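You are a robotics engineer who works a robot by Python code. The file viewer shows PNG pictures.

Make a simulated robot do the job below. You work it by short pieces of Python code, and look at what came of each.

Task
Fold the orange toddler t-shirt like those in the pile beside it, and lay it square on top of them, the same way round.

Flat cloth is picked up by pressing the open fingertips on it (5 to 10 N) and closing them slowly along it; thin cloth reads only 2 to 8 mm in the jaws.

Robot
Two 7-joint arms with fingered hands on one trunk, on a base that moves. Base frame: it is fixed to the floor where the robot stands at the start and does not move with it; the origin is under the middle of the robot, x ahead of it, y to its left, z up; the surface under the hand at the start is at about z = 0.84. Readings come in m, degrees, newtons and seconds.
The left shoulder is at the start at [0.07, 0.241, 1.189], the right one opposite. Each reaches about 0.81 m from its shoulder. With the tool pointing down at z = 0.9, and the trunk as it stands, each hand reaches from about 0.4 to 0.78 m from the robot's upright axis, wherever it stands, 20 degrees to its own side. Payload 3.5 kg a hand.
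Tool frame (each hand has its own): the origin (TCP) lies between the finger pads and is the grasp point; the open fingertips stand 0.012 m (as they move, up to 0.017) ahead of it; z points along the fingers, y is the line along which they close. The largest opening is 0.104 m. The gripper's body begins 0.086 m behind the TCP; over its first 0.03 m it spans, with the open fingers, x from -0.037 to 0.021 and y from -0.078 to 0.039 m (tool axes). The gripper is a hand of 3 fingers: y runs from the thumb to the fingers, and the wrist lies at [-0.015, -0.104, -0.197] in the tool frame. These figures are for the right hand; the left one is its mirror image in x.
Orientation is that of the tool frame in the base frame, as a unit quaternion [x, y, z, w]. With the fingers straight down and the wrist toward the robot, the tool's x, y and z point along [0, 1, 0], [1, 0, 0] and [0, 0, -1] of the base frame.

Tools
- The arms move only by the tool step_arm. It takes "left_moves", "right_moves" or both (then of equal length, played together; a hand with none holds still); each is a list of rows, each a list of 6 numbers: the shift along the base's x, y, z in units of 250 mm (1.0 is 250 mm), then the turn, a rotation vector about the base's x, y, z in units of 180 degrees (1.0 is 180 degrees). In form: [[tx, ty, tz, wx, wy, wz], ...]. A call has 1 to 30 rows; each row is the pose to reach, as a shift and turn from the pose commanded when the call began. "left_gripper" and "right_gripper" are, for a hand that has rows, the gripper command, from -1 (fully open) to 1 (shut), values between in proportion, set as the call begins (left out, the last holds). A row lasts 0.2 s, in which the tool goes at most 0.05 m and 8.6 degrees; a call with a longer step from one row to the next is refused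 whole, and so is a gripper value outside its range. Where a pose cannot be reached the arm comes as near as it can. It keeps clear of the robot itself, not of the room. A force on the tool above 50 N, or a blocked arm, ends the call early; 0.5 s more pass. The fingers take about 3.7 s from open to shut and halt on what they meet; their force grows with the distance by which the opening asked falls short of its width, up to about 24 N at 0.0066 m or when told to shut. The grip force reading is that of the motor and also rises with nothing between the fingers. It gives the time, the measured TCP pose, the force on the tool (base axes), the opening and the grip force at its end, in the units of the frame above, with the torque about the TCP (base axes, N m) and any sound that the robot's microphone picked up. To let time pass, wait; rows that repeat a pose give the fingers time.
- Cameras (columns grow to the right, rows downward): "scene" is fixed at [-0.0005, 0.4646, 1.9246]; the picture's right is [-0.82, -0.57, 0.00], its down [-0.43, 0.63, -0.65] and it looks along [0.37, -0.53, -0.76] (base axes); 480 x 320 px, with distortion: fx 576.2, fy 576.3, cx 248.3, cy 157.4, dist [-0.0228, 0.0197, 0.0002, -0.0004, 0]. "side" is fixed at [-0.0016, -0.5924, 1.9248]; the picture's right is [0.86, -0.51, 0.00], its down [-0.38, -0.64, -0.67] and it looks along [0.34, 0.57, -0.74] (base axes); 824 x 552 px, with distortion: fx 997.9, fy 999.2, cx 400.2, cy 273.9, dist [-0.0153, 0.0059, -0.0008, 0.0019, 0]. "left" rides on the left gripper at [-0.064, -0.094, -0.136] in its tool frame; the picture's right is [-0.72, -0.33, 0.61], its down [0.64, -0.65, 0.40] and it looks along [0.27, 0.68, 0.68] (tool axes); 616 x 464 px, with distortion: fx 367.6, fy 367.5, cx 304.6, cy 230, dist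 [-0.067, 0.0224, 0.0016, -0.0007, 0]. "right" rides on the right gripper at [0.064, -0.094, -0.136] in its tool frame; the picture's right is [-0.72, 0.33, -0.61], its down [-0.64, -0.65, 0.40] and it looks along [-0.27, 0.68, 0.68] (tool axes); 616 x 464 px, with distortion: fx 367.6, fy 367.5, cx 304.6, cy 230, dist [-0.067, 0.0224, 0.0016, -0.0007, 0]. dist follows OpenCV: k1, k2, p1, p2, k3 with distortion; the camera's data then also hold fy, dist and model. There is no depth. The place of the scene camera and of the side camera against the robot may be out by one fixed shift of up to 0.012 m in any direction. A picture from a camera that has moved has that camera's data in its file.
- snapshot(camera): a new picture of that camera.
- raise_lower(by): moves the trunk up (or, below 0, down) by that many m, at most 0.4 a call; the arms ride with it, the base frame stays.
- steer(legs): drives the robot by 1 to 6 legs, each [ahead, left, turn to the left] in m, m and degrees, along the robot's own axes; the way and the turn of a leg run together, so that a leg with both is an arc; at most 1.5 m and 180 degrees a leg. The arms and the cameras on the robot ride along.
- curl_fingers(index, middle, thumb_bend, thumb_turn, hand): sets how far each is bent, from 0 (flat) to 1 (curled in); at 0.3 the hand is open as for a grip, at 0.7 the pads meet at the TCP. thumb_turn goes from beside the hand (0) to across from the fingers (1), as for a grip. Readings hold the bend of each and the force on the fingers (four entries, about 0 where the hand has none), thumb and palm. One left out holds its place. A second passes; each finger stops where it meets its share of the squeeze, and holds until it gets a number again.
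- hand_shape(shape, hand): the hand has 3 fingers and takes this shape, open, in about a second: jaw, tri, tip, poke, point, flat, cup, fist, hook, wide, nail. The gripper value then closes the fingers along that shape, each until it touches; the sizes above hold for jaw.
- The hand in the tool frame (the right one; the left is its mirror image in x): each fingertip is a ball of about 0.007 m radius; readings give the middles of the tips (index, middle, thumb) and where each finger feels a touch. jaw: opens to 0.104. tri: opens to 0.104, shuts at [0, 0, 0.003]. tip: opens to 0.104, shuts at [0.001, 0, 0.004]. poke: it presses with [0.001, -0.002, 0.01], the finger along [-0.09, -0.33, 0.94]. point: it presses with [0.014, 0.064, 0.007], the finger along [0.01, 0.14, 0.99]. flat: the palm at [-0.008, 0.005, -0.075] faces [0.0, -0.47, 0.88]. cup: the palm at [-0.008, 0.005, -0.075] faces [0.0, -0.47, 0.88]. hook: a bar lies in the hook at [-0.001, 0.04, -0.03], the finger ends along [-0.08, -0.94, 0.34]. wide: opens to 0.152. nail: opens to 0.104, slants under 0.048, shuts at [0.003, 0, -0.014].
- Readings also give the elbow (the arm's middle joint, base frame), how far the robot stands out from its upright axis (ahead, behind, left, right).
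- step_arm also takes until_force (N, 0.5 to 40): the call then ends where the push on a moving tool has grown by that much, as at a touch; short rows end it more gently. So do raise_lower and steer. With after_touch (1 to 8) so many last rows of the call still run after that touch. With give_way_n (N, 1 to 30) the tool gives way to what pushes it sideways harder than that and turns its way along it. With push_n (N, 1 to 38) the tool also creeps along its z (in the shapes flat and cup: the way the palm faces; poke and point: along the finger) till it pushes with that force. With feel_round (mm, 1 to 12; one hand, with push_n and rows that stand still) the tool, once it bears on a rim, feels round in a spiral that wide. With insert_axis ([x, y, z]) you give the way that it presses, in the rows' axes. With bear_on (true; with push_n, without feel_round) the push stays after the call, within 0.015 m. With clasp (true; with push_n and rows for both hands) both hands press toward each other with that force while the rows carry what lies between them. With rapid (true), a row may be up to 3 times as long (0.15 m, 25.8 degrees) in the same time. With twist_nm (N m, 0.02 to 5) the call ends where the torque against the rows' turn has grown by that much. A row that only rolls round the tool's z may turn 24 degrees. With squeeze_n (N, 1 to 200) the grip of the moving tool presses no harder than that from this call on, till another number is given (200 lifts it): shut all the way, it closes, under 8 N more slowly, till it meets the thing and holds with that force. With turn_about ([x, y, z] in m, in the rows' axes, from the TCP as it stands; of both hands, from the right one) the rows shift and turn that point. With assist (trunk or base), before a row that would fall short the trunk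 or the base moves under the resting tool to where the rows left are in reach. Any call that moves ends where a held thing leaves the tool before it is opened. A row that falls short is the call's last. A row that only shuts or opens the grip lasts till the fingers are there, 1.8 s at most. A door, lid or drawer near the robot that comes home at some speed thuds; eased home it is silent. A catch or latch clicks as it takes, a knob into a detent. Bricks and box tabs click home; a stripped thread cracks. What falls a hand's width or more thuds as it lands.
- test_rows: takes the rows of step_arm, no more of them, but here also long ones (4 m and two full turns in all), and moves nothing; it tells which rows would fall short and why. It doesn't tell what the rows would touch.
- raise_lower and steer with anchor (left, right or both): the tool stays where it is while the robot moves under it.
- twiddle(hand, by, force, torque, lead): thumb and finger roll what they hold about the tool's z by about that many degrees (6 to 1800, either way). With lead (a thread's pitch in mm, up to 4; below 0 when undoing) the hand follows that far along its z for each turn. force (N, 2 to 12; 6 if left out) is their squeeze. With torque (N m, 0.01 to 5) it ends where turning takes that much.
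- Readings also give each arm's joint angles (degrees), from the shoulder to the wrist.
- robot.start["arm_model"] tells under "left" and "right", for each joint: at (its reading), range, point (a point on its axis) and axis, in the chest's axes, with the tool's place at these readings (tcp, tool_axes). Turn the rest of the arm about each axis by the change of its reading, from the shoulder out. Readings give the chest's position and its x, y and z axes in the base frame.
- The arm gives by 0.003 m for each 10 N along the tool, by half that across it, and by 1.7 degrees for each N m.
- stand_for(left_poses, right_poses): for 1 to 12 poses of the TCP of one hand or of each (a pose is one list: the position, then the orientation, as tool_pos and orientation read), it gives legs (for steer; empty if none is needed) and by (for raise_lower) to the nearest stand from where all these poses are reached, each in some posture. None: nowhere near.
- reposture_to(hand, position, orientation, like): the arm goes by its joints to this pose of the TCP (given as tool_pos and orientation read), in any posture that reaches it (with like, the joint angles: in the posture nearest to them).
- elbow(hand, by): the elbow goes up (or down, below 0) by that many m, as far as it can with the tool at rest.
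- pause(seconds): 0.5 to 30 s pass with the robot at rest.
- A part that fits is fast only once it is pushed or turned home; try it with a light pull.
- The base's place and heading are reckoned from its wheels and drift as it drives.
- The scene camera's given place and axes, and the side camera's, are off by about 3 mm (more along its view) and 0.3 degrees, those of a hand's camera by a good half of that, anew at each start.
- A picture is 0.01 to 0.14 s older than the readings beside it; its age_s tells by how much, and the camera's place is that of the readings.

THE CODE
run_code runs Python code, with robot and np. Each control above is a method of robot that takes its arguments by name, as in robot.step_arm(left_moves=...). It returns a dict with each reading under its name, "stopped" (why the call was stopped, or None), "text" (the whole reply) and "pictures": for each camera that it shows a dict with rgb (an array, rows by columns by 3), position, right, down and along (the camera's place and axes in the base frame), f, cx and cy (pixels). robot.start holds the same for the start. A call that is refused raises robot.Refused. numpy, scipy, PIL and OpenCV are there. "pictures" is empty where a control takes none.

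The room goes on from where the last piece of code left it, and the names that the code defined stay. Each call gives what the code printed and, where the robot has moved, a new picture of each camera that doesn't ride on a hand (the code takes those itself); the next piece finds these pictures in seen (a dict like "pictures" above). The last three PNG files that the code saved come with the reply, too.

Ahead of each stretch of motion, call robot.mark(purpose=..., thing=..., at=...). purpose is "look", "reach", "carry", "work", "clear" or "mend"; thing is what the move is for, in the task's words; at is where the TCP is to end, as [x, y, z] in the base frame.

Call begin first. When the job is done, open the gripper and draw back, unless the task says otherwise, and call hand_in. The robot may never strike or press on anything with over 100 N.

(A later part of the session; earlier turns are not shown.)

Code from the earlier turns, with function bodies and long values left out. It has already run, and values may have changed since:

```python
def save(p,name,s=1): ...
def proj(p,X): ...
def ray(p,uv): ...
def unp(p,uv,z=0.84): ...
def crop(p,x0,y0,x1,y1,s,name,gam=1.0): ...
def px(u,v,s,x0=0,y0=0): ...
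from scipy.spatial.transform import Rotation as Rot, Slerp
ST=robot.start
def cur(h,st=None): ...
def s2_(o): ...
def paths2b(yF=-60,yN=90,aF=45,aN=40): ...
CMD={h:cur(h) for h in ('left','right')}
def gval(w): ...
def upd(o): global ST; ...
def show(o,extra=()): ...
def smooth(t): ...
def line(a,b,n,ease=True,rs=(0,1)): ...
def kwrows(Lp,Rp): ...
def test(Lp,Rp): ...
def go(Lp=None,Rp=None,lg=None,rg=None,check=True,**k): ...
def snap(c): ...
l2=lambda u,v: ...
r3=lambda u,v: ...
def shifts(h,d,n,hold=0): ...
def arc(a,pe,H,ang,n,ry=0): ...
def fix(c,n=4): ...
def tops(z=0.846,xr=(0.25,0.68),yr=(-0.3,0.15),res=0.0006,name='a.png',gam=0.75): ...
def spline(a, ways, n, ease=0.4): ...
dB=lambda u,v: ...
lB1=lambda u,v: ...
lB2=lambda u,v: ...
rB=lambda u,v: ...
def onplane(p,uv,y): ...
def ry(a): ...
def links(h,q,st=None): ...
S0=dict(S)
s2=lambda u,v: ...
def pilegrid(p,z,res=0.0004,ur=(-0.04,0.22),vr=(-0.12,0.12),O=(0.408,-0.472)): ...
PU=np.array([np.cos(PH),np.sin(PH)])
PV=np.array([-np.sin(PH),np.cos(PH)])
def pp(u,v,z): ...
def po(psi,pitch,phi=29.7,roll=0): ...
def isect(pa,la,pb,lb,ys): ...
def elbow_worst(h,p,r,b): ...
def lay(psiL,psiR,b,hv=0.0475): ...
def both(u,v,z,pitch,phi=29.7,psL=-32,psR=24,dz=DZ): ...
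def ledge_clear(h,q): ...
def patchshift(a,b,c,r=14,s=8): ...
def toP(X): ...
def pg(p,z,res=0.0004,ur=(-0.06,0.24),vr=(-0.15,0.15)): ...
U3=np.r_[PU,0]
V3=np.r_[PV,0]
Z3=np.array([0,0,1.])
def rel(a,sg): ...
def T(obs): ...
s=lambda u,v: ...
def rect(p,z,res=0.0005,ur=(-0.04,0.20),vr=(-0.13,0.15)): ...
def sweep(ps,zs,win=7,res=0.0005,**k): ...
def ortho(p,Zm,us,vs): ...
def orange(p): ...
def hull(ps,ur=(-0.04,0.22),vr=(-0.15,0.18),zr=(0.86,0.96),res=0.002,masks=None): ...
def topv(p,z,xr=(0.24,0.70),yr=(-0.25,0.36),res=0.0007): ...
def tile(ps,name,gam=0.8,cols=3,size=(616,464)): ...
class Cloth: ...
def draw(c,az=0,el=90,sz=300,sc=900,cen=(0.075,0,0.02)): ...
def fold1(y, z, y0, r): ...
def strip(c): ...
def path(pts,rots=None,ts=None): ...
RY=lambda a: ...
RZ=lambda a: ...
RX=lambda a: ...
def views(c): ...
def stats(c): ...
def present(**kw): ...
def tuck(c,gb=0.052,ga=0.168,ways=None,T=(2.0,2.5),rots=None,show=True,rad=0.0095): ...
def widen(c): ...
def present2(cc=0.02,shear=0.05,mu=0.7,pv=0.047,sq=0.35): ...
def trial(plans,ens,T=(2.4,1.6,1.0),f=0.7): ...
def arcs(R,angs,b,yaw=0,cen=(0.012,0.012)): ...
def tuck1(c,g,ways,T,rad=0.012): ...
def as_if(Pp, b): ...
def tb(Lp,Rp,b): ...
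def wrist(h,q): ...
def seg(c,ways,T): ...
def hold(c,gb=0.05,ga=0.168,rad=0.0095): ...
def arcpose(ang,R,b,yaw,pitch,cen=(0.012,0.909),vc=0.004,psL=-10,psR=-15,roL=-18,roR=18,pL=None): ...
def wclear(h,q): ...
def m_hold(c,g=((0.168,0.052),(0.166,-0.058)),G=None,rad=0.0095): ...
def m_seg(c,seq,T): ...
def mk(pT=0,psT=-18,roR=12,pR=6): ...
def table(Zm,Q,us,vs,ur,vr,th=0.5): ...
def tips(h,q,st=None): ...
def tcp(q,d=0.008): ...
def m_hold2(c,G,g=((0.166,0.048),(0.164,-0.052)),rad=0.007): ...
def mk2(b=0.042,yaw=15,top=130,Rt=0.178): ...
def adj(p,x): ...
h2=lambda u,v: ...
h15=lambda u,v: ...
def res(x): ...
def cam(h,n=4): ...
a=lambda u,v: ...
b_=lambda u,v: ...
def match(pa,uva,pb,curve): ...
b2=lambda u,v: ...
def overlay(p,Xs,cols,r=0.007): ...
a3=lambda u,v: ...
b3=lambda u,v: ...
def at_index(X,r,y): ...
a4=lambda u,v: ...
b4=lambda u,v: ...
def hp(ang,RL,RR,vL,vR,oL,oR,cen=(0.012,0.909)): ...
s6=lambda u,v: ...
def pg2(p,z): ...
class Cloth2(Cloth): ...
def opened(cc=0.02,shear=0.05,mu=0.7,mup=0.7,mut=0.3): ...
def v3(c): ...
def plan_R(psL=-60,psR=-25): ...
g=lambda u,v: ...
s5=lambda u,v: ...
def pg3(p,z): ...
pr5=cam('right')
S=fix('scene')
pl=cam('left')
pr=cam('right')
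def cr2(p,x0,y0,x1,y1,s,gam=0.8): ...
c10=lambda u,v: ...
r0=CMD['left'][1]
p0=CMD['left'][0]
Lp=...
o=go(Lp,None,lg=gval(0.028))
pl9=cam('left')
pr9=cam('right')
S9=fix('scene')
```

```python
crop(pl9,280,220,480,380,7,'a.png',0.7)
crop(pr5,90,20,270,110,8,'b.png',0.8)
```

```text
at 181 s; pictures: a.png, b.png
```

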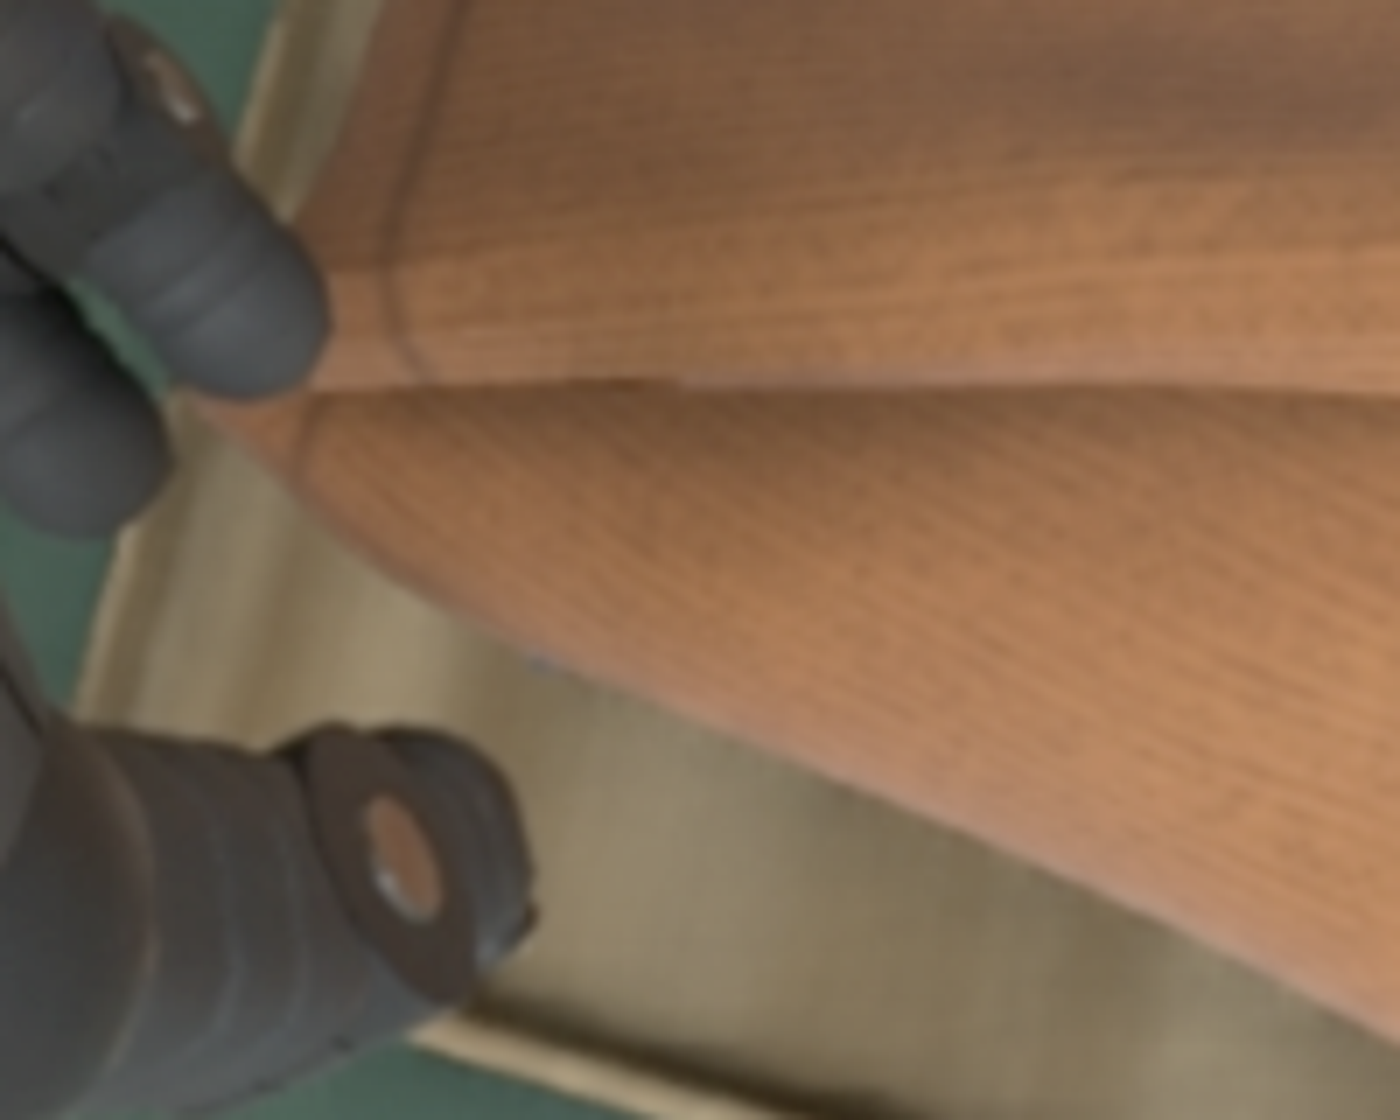

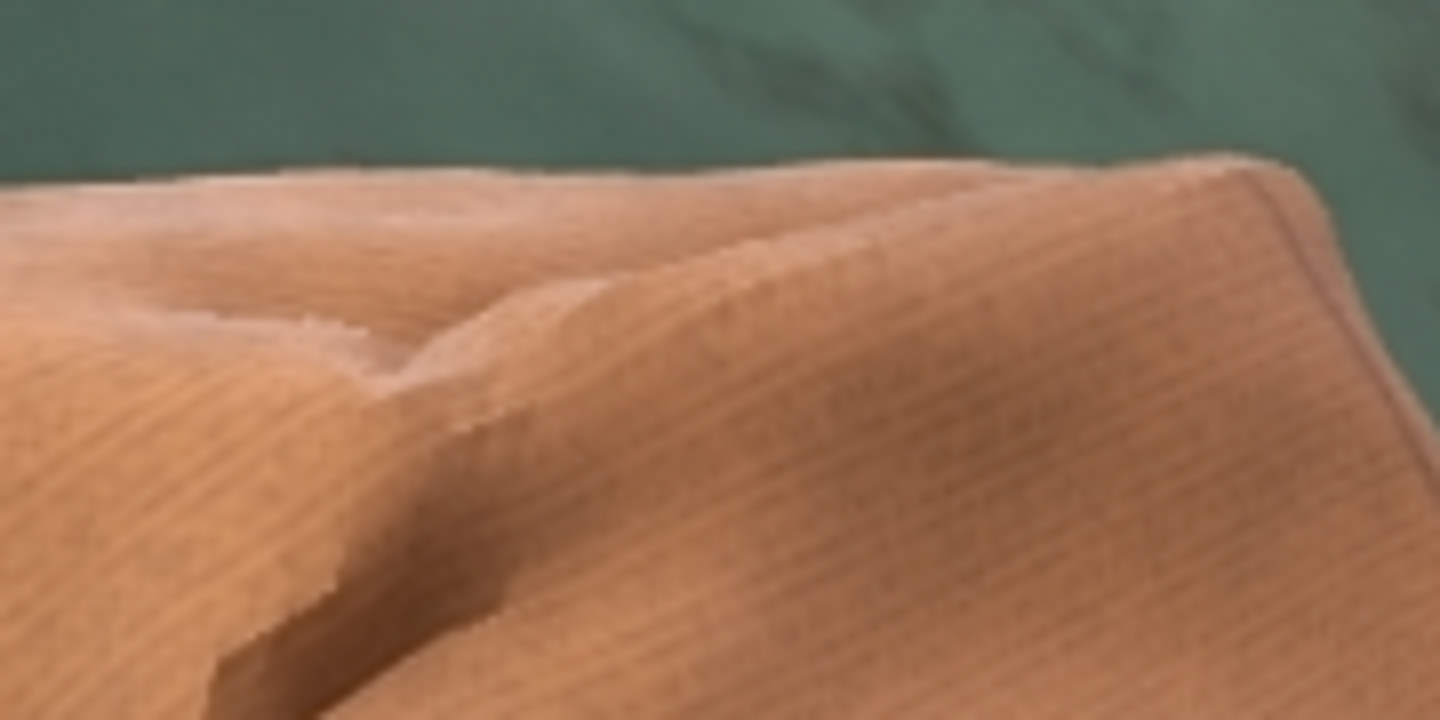

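```python
c7=lambda u,v: px(u,v,7,280,220)
print('cam',toP(pl9['position']))
print('corner',T([(S,c10(158,578)),(pl9,c7(170,390))]))
print('stitch on seam',T([(S,c10(215,605)),(pl9,c7(297,485))]))
print('pleat stitch',T([(S,c10(300,545)),(pl9,c7(435,385))]))
print('right top',T([(S,c10(268,175)),(pl9,(563/1.5,152/1.5)),(pr9,px(770,600,5,150,0))]))
# seam line: intersect rays of left cam with scene edge
def edge3(pA,ptsA,pB,polyB,zs=np.arange(0.84,0.95,0.0005)):
    polyB=np.array(polyB,float); dense=np.vstack([np.linspace(polyB[i],polyB[i+1],50) for i in range(len(polyB)-1)])
    for a in ptsA:
        X=np.array([unp(pA,a,z)[0] for z in zs]); uv=proj(pB,X); d=np.linalg.norm(uv[:,None]-dense[None],axis=2).min(1); i=d.argmin(); print(toP(X[i]),round(d[i],2))
edge3(pl9,[c7(*q) for q in [(297,485),(430,600),(600,675),(800,765),(1000,850),(1200,945),(1390,1040)]],S,[c10(*q) for q in [(158,585),(215,610),(300,645),(400,690),(500,735),(620,782)]])
print('pleat edge')
edge3(pl9,[c7(*q) for q in [(330,392),(450,385),(600,380),(800,388),(1000,385),(1200,383),(1390,393)]],S,[c10(*q) for q in [(235,550),(300,547),(400,540),(500,532),(600,530),(700,545),(780,540)]])
```

```text
cam [-0.0094  0.1107  1.0914]
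corner (array([0.1563, 0.0672, 0.9108]), array([0.0004, 0.0004]))
stitch on seam (array([0.1417, 0.0731, 0.9076]), array([0.0006, 0.0006]))
pleat stitch (array([0.1216, 0.0644, 0.9195]), array([0.0019, 0.0019]))
right top (array([ 0.1373, -0.0736,  0.9119]), array([0.001 , 0.0018, 0.0009]))
[0.1416 0.0734 0.907 ] 0.06
[0.1237 0.0817 0.907 ] 0.08
[0.1087 0.0845 0.9015] 0.02
[0.0918 0.0879 0.896 ] 0.1
[0.0765 0.0905 0.89  ] 0.1
[0.0613 0.0939 0.886 ] 0.09
[0.0475 0.0974 0.8835] 0.08
pleat edge
[0.1256 0.0689 0.9255] 0.05
[0.1134 0.0673 0.926 ] 0.05
[0.0989 0.0659 0.927 ] 0.05
[0.0794 0.0662 0.9315] 0.05
[0.0645 0.0647 0.932 ] 0.03
[0.0514 0.0632 0.9315] 0.08
[0.0404 0.062  0.929 ] 0.07
at 181 s; pictures: none, as the robot has not moved
```

```python
def pol(psi,lam):
    # lean back (toward the thumb side) by lam about the tool x axis
    r=po(psi,0); y=r.apply([0,1,0]); ax=np.cross(y,Z3); 
    return Rot.from_rotvec(ax*np.radians(lam))*r
def dirP(d): return np.round([d[:2]@PU,d[:2]@PV,d[2]],3)
def bite(h,B,r):
    # TCP pose that puts the middle between the tip centres at B
    return (B-r.apply([0,0,0.0035]),r)
print(ST['left_elbow'],ST['left_joint angles'])
for psi in (-60,-70,-80):
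  for lam in (30,40):
    r=pol(psi,lam); B=pp(0.142,0.064,0.911); q=bite('left',B,r)
    pre=(q[0]+V3*0.028-U3*0.006+Z3*0.002,r)
    Lp=spline(CMD['left'],[pre],8)+line(pre,q,3)+[(pp(0.14,0.18,0.915),r)]
    print(psi,lam,dirP(r.apply([0,1,0])),dirP(r.apply([0,0,1])),s2_(test(Lp,None)),toP(wrist('left',q)),toP(q[0]+r.apply([-0.064,-0.094,-0.136])))
```

```text
[0.398, -0.023, 1.155] [91.2, 17.4, -88.6, 98.3, 46.8, -89.5, 88.9]
-60 30 [ 0.433 -0.75   0.5  ] [ 0.25  -0.433 -0.866] ['l:ok', 'r:ok'] [0.0598 0.2363 1.0326] [0.011  0.1629 0.9848]
-60 40 [ 0.383 -0.663  0.643] [ 0.321 -0.557 -0.766] ['l:ok', 'r:ok'] [0.0507 0.2521 0.9977] [0.0057 0.172  0.9574]
-70 30 [ 0.296 -0.814  0.5  ] [ 0.171 -0.47  -0.866] ['l:ok', 'r:ok'] [0.091  0.248  1.0326] [0.0302 0.1842 0.9848]
-70 40 [ 0.262 -0.72   0.643] [ 0.22  -0.604 -0.766] ['l:ok', 'r:ok'] [0.0848 0.2651 0.9977] [0.0266 0.194  0.9574]
-80 30 [ 0.15  -0.853  0.5  ] [ 0.087 -0.492 -0.866] ['l:ok', 'r:ok'] [0.1237 0.254  1.0326] [0.0527 0.2017 0.9848]
-80 40 [ 0.133 -0.754  0.643] [ 0.112 -0.633 -0.766] ['l:ok', 'r:ok'] [0.1206 0.272  0.9977] [0.0509 0.2121 0.9574]
at 181 s; pictures: scene, side
```

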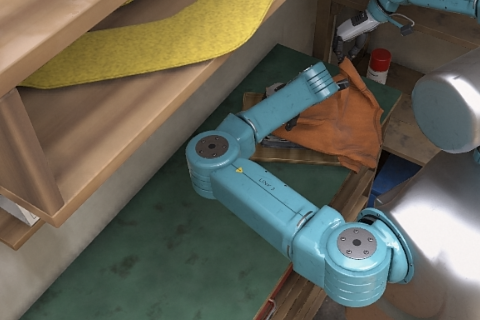

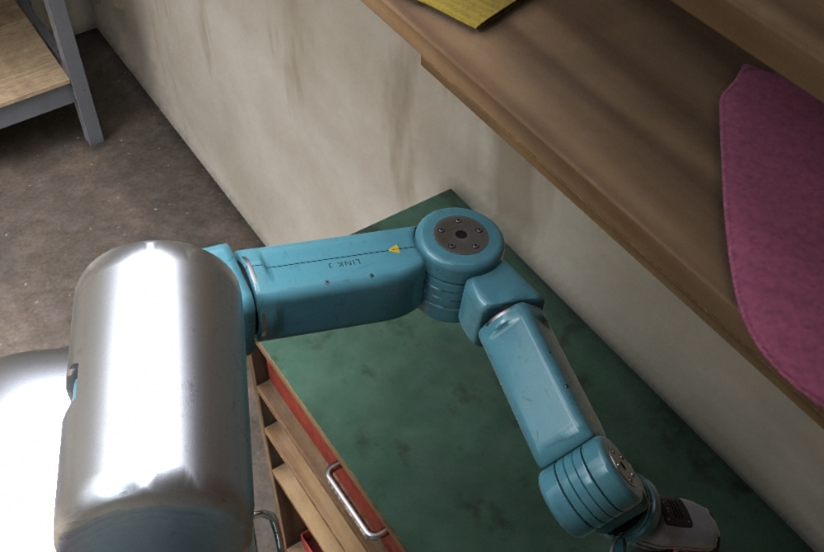

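```python
rH=pol(-70,38); B=pp(0.142,0.064,0.911); qH=bite('left',B,rH)
pre=(qH[0]+V3*0.032-U3*0.006+Z3*0.001,rH)
robot.mark(purpose='mend',thing='orange t-shirt: pinch the left hem corner',at=qH[0].tolist())
Lp=spline(CMD['left'],[(pp(0.125,0.105,0.94),pol(-62,25)),pre],9)
o=go(Lp,None,lg=gval(0.021)); show(o); print(tips('left',cur('left')),o['left_elbow'])
pl10=cam('left'); S10=fix('scene')
crop(pl10,220,170,460,370,6,'a.png',0.7); crop(S10,240,70,340,170,9,'b.png',0.8)
```

```text
t 182.9 stopped None
left [0.4768, -0.3199, 0.9141] F [0.2, 0.7, 0.2] open 0.0195 gf 0.0 ff [0.0, 0.0, 0.0, 0.0, 0.0, 0.0] tips [[-0.0063, 0.0173, 0.0039], [0.0107, 0.0168, 0.005], [-0.0002, -0.0179, 0.0026]]
right [0.4375, -0.6261, 0.9556] F [0.0, 0.2, -0.4] open 0.0 gf 23.7 ff [0.1, 0.0, 0.0, 0.0, 0.0, 0.0] tips [[0.0021, 0.009, 0.0035], [-0.01, 0.002, 0.0038], [0.0011, -0.0048, 0.0028]]
[array([0.1347, 0.0808, 0.9216]), array([0.1508, 0.0863, 0.9204]), array([0.1306, 0.1098, 0.9011])] [0.388, 0.082, 1.097]
at 183 s; pictures: scene, side, a.png, b.png
```

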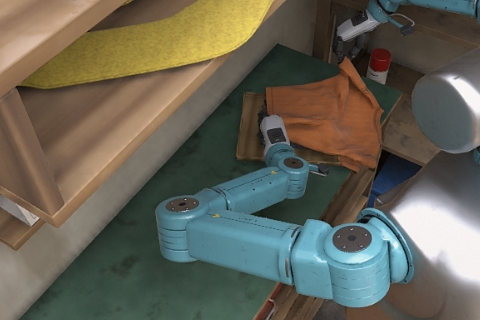

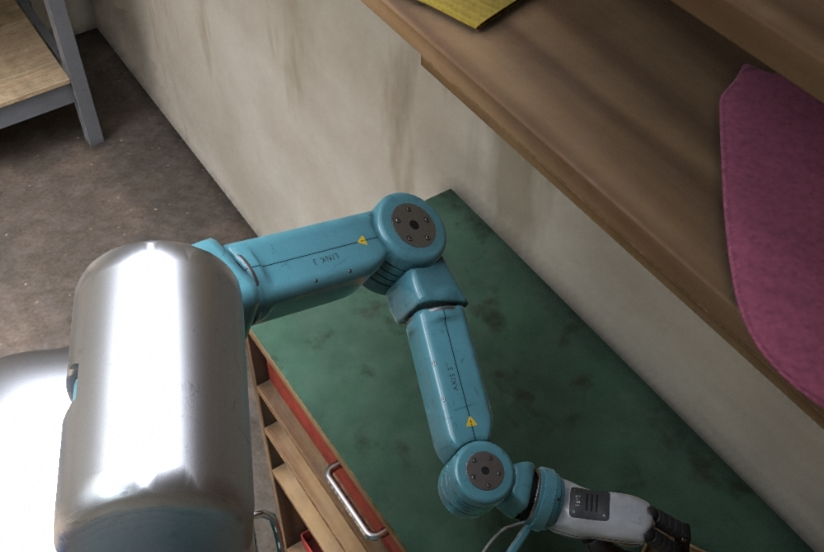

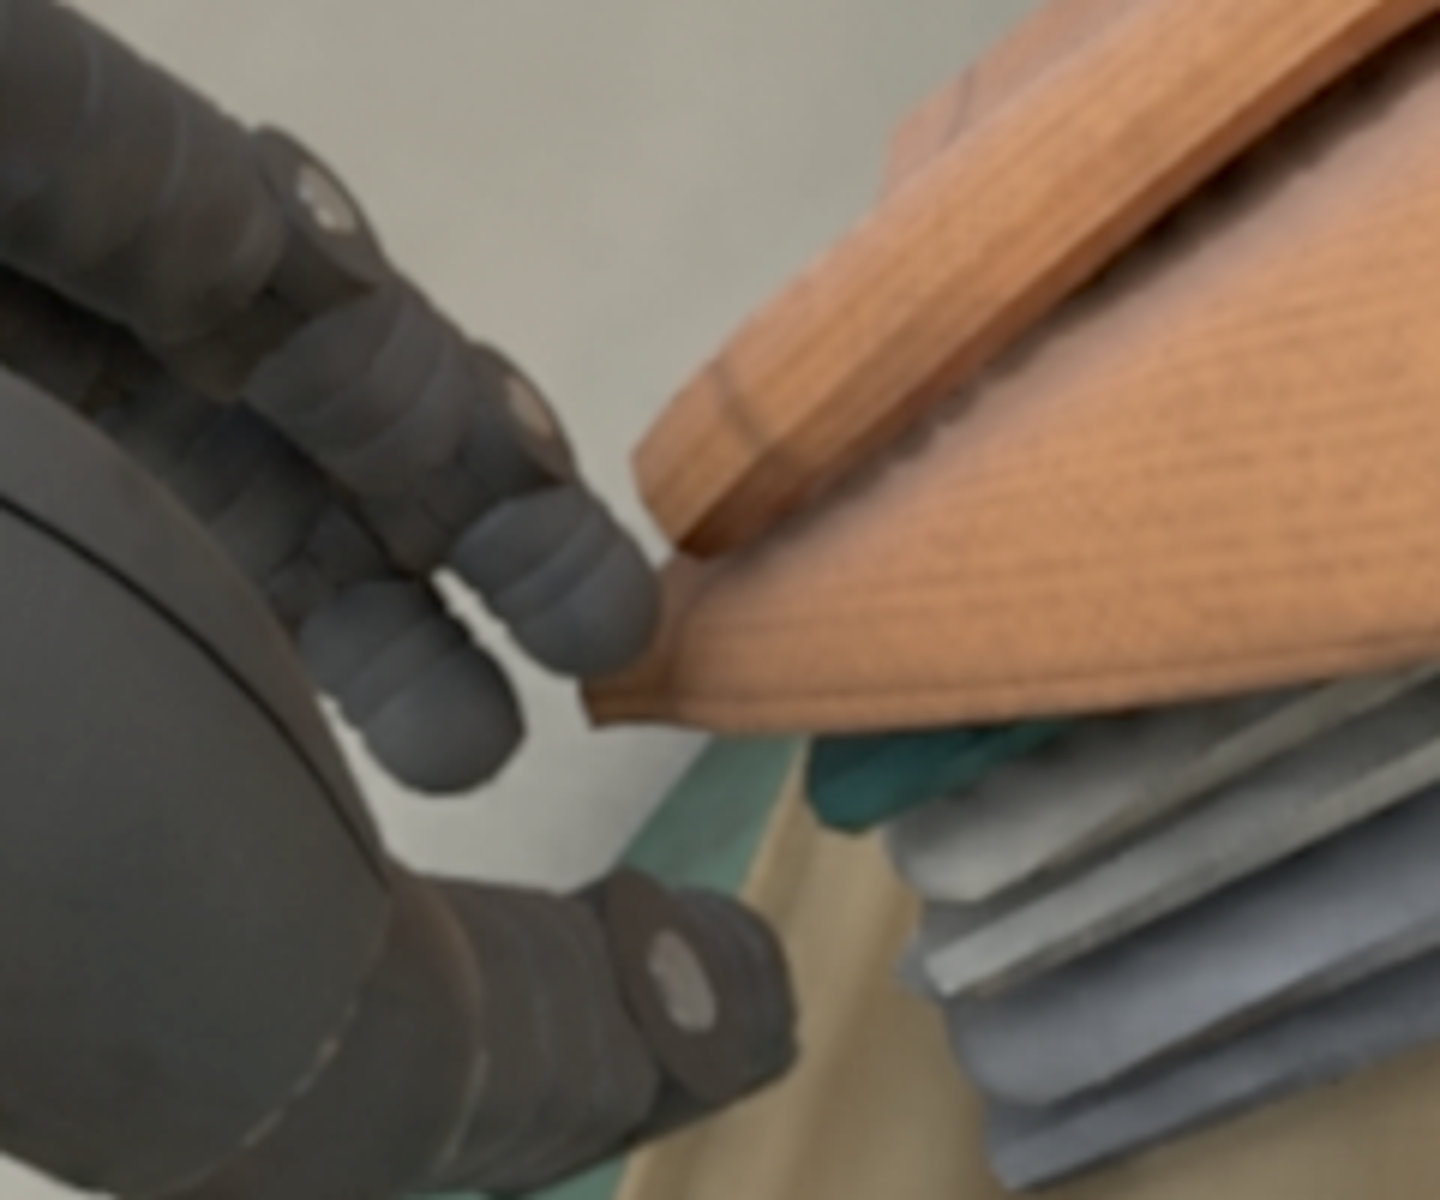

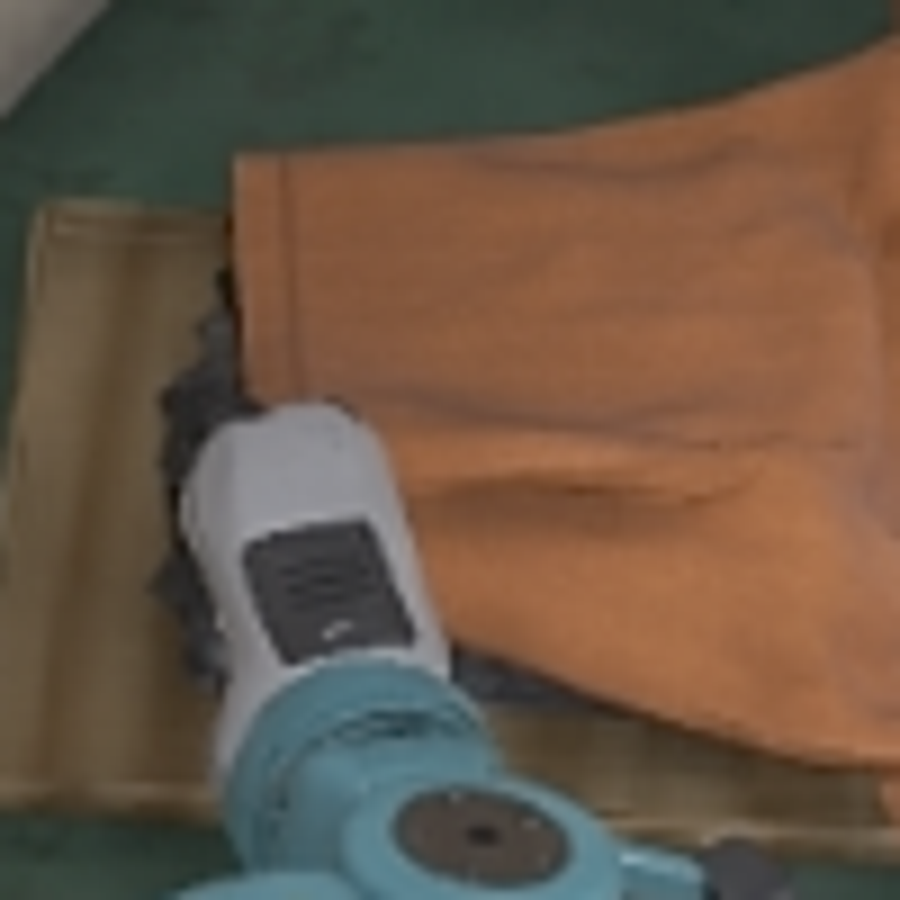

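```python
c6=lambda u,v: px(u,v,6,220,170)
print('corner',T([(S,c10(158,578)),(pl9,c7(170,390)),(pl10,c6(592,722))]))
print('stitch on seam',T([(S,c10(215,605)),(pl9,c7(297,485)),(pl10,c6(672,700))]))
print('pleat stitch',T([(pl9,c7(435,385)),(pl10,c6(765,447))]))
print('pleat end',T([(S,c10(235,550)),(pl10,c6(660,520))]))
edge3(pl9,[c7(*q) for q in [(297,485),(430,600),(600,675),(800,765)]],pl10,[c6(*q) for q in [(592,715),(700,715),(900,710),(1100,690),(1440,645)]])
edge3(pl10,[c6(*q) for q in [(855,830),(808,780)]],S0,[proj(S0,pp(0.14,0.07,0.89))[0],proj(S0,pp(0.15,0.07,0.89))[0]])
for v in (0.05,0.06,0.07):
    d=ray(pl10,c6(840,800))[0]; t=(v-toP(pl10['position'])[1])/(d[:2]@PV); print(toP(pl10['position']+d*t))
```

```text
corner (array([0.1569, 0.0658, 0.9079]), array([0.0009, 0.002 , 0.0018]))
stitch on seam (array([0.1418, 0.0727, 0.9068]), array([0.0009, 0.0007, 0.0006]))
pleat stitch (array([0.12  , 0.0656, 0.9191]), array([0.0001, 0.0001]))
pleat end (array([0.1374, 0.0617, 0.9172]), array([0.0011, 0.0011]))
[0.1428 0.0731 0.9055] 0.14
[0.1266 0.0811 0.903 ] 0.21
[0.1112 0.084  0.8975] 0.45
[0.0939 0.0874 0.892 ] 0.25
[0.145  0.0617 0.881 ] 0.02
[0.139  0.0694 0.8915] 0.72
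[0.1527 0.05   0.879 ]
[0.1451 0.06   0.8837]
[0.1374 0.07   0.8885]
at 183 s; pictures: none, as the robot has not moved
```

```python
qH=bite('left',pp(0.143,0.0635,0.910),rH)
o=go(line(CMD['left'],qH,4),None); show(o); print(tips('left',cur('left')))
pl11=cam('left')
crop(pl11,220,170,460,370,5,'a.png',0.7)
```

```text
t 184.2 stopped None
left [0.499, -0.3449, 0.913] F [0.3, 0.8, -0.6] open 0.0195 gf 0.0 ff [0.0, 0.0, 0.0, 0.0, 0.3, 0.0] tips [[-0.0063, 0.0173, 0.0039], [0.0107, 0.0168, 0.005], [-0.0003, -0.0184, 0.0035]]
right [0.4377, -0.6263, 0.9555] F [-0.1, 0.3, -0.3] open 0.0 gf 23.7 ff [0.0, 0.0, 0.1, 0.0, 0.0, 0.0] tips [[0.0021, 0.009, 0.0035], [-0.01, 0.002, 0.0038], [0.0011, -0.0048, 0.0028]]
[array([0.1416, 0.0481, 0.9205]), array([0.1576, 0.0536, 0.9193]), array([0.1375, 0.0769, 0.899 ])]
at 184 s; pictures: scene, side, a.png
```

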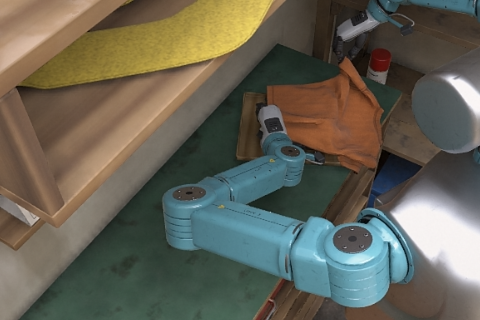

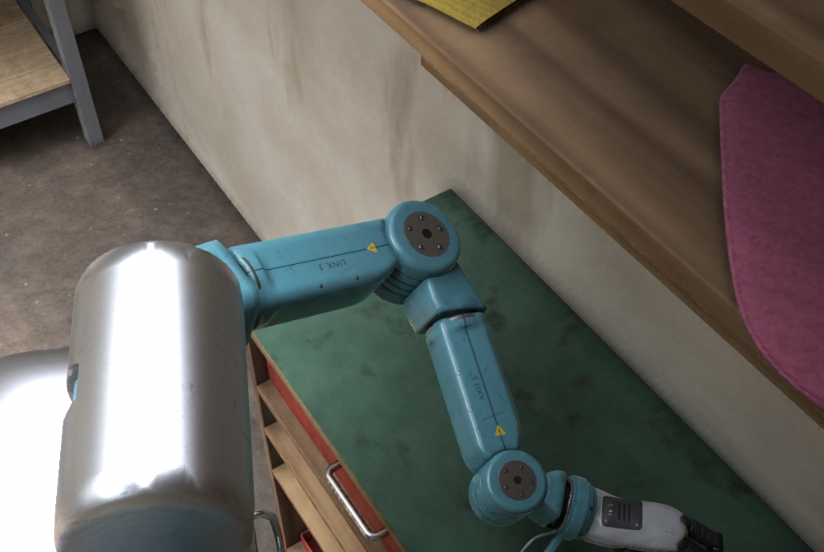

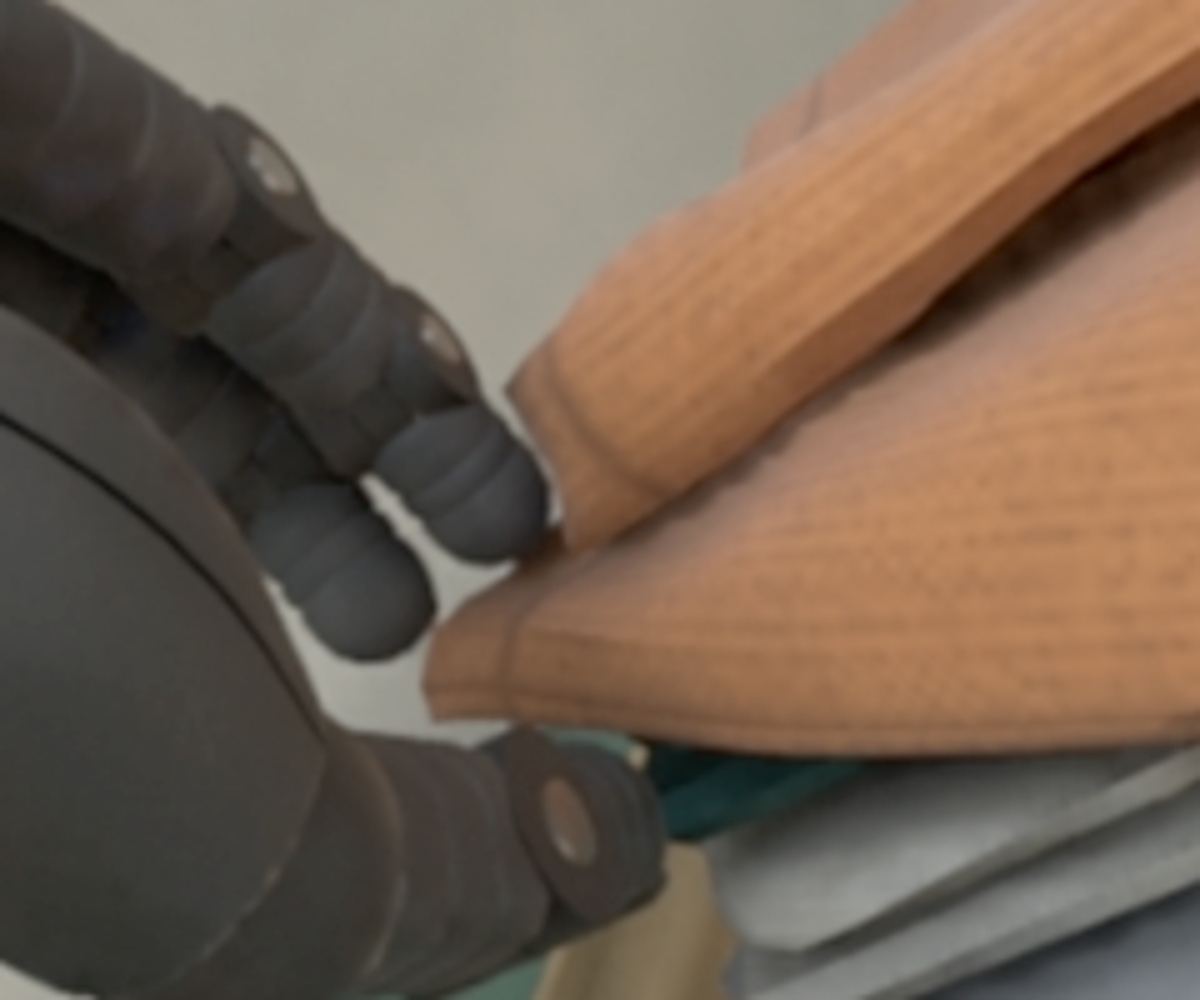

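```python
for X in [pp(0.1569,0.0658,0.9079),pp(0.1418,0.0727,0.9068)]+[cur('left')[0]+cur('left')[1].apply(t) for t in ST['left_fingertips']]:
    print((proj(pl11,X)[0]-[220,170]+0.5)*5)
o=go([CMD['left']]*1,None,lg=1); show(o)
o=go([CMD['left']]*2,None); show(o)
pl12=cam('left')
crop(pl12,220,170,460,370,5,'a.png',0.7)
```

```text
[410.6613 753.7327]
[494.4252 751.7697]
[482.8921 499.7844]
[373.7483 605.1479]
[569.3741 823.9358]
t 186.8 stopped None
left [0.4997, -0.3441, 0.9141] F [1.3, 0.8, 3.1] open 0.0 gf 11.5 ff [0.0, 0.0, 0.0, 0.0, 0.0, 0.0] tips [[-0.0059, 0.0049, 0.0045], [0.0115, 0.0002, 0.0036], [0.0009, -0.0057, 0.0031]]
right [0.4375, -0.6259, 0.9556] F [0.2, 0.4, 0.0] open 0.0 gf 24.2 ff [0.0, 0.0, 0.0, 0.0, 0.0, 0.1] tips [[0.0021, 0.009, 0.0035], [-0.01, 0.002, 0.0038], [0.0011, -0.0048, 0.0028]]
t 187.8 stopped None
left [0.499, -0.3444, 0.914] F [1.2, 2.1, 2.7] open 0.0 gf 19.1 ff [0.0, 0.1, 0.0, 0.0, 0.0, 0.1] tips [[-0.0059, 0.0049, 0.0045], [0.01, 0.001, 0.0039], [0.0006, -0.0037, 0.0034]]
right [0.4373, -0.6263, 0.9556] F [0.1, 0.3, -0.1] open 0.0 gf 24.3 ff [0.0, 0.0, 0.0, 0.0, 0.0, 0.0] tips [[0.0021, 0.009, 0.0035], [-0.01, 0.002, 0.0038], [0.0011, -0.0048, 0.0028]]
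at 188 s; pictures: scene, side, a.png
```

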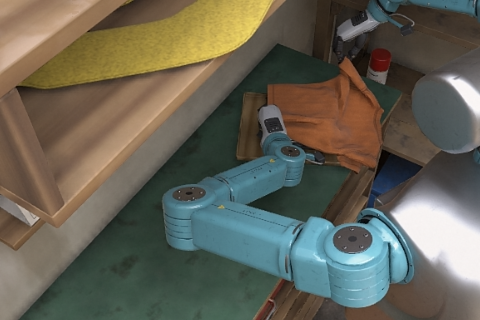

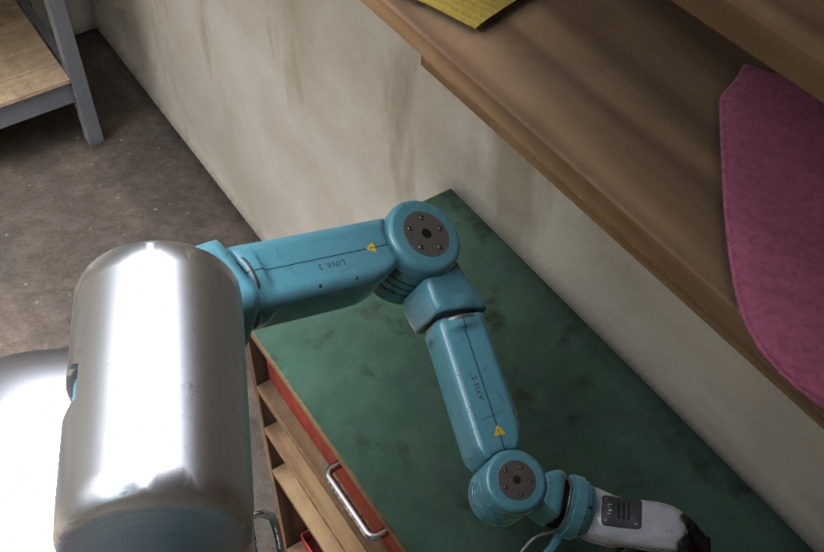

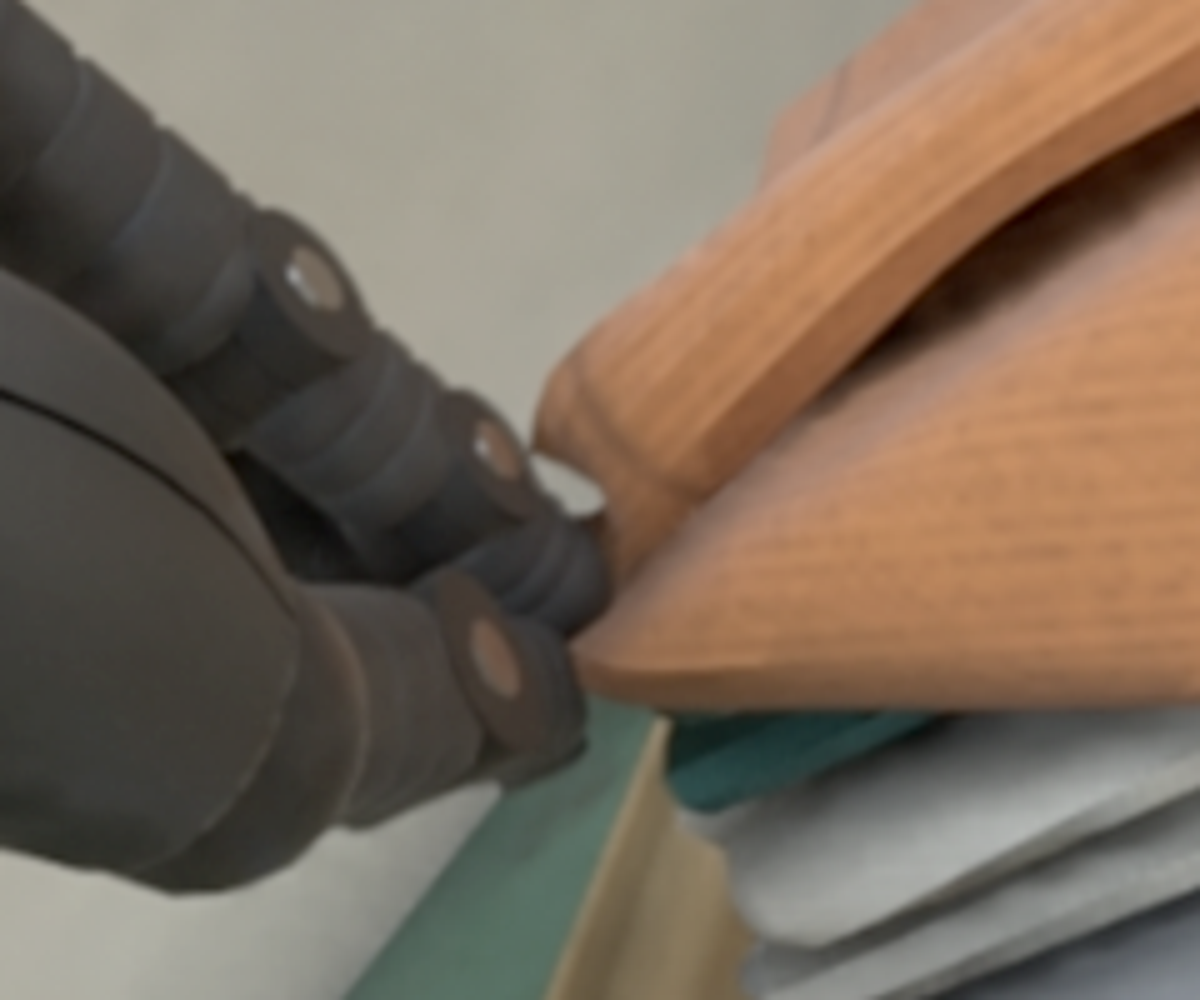

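```python
robot.mark(purpose='mend',thing='orange t-shirt: draw the left hem corner out to unroll the pleat',at=pp(0.143,0.135,0.925).tolist())
Lp=spline(CMD['left'],[(pp(0.142,0.075,0.921),rH),(pp(0.143,0.135,0.925),rH)],9)
o=go(Lp,None); show(o)
pl13=cam('left'); S13=fix('scene'); pr13=cam('right')
save(np.hstack([pl13['rgb'],pr13['rgb']]),'a.png',1.5); crop(S13,220,40,420,220,5,'b.png',0.8)
```

```text
t 190.3 stopped None
left [0.4656, -0.284, 0.9248] F [0.5, 0.1, -0.5] open 0.0 gf 3.3 ff [0.0, 0.0, 0.0, 0.1, 0.0, 0.0] tips [[-0.0085, 0.0028, 0.0034], [0.012, 0.0019, 0.0035], [0.0014, -0.0009, 0.0002]]
right [0.4375, -0.6261, 0.9555] F [-0.3, 0.7, -0.8] open 0.0 gf 23.8 ff [0.1, 0.1, 0.0, 0.1, 0.0, 0.0] tips [[0.0021, 0.009, 0.0035], [-0.01, 0.002, 0.0038], [0.0011, -0.0048, 0.0028]]
at 190 s; pictures: scene, side, a.png, b.png
```

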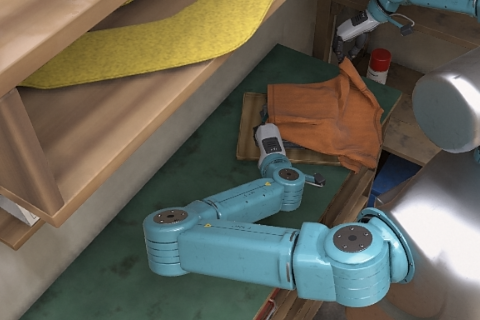

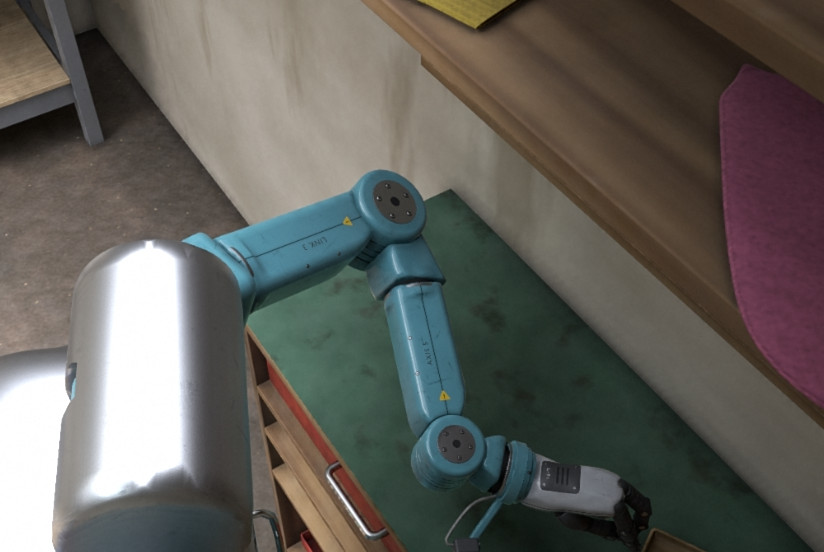

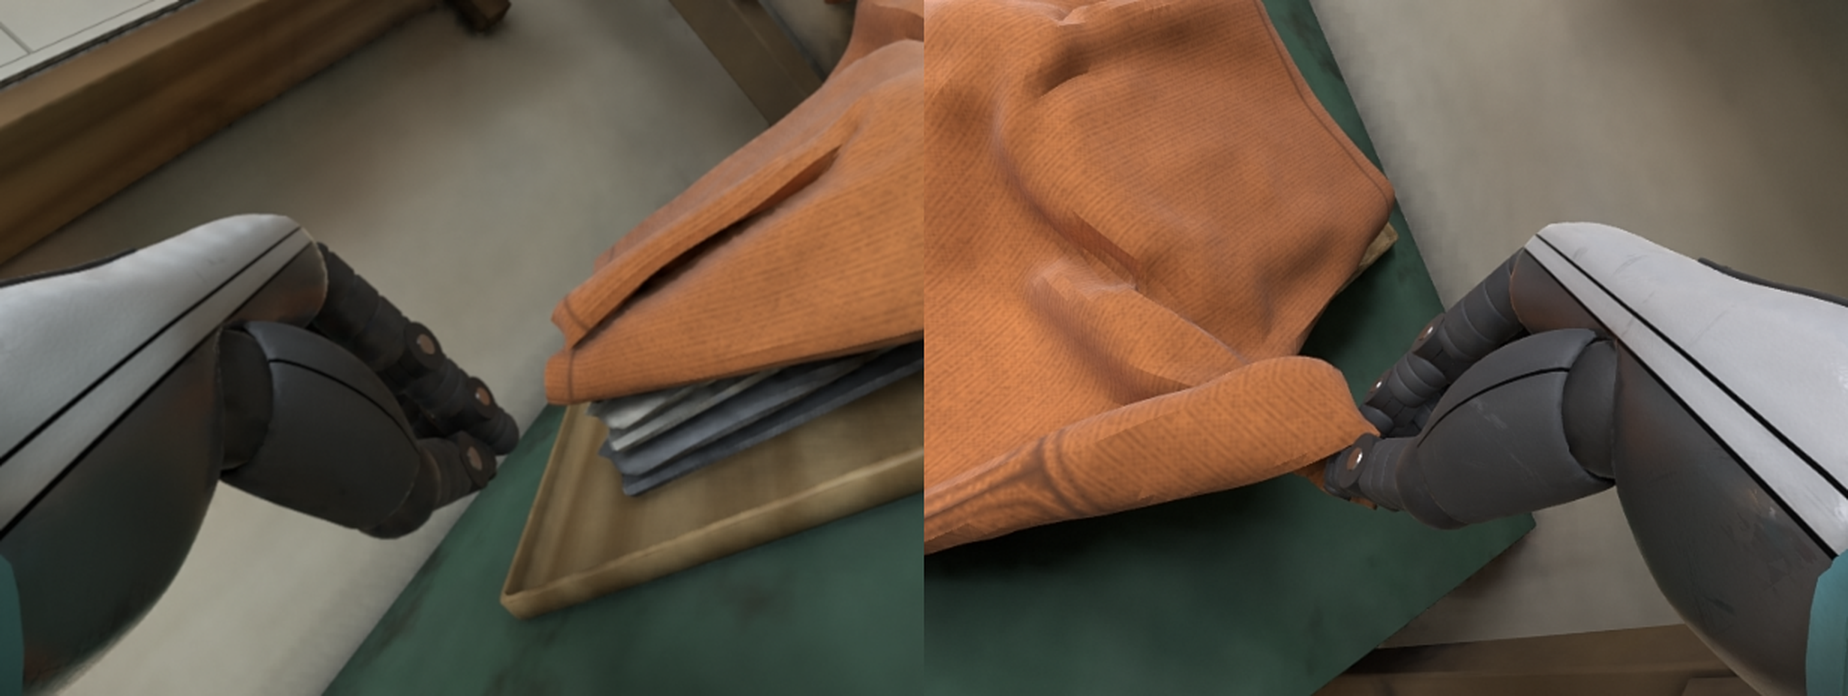

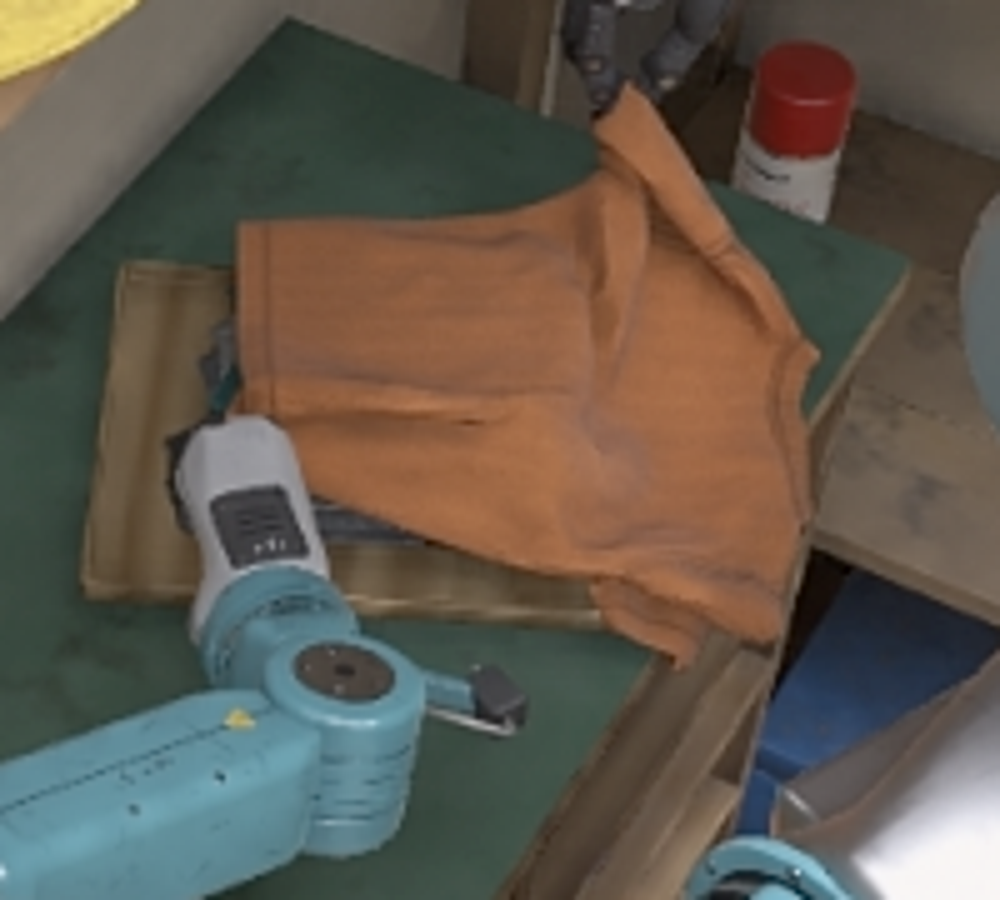

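```python
crop(pl13,320,160,480,340,7,'a.png',0.7)
D13=fix('side'); crop(D13,600,470,760,552,7,'b.png',0.7)
crop(S13,245,100,345,160,10,'c.png',0.8)
```

```text
at 190 s; pictures: a.png, b.png, c.png
```

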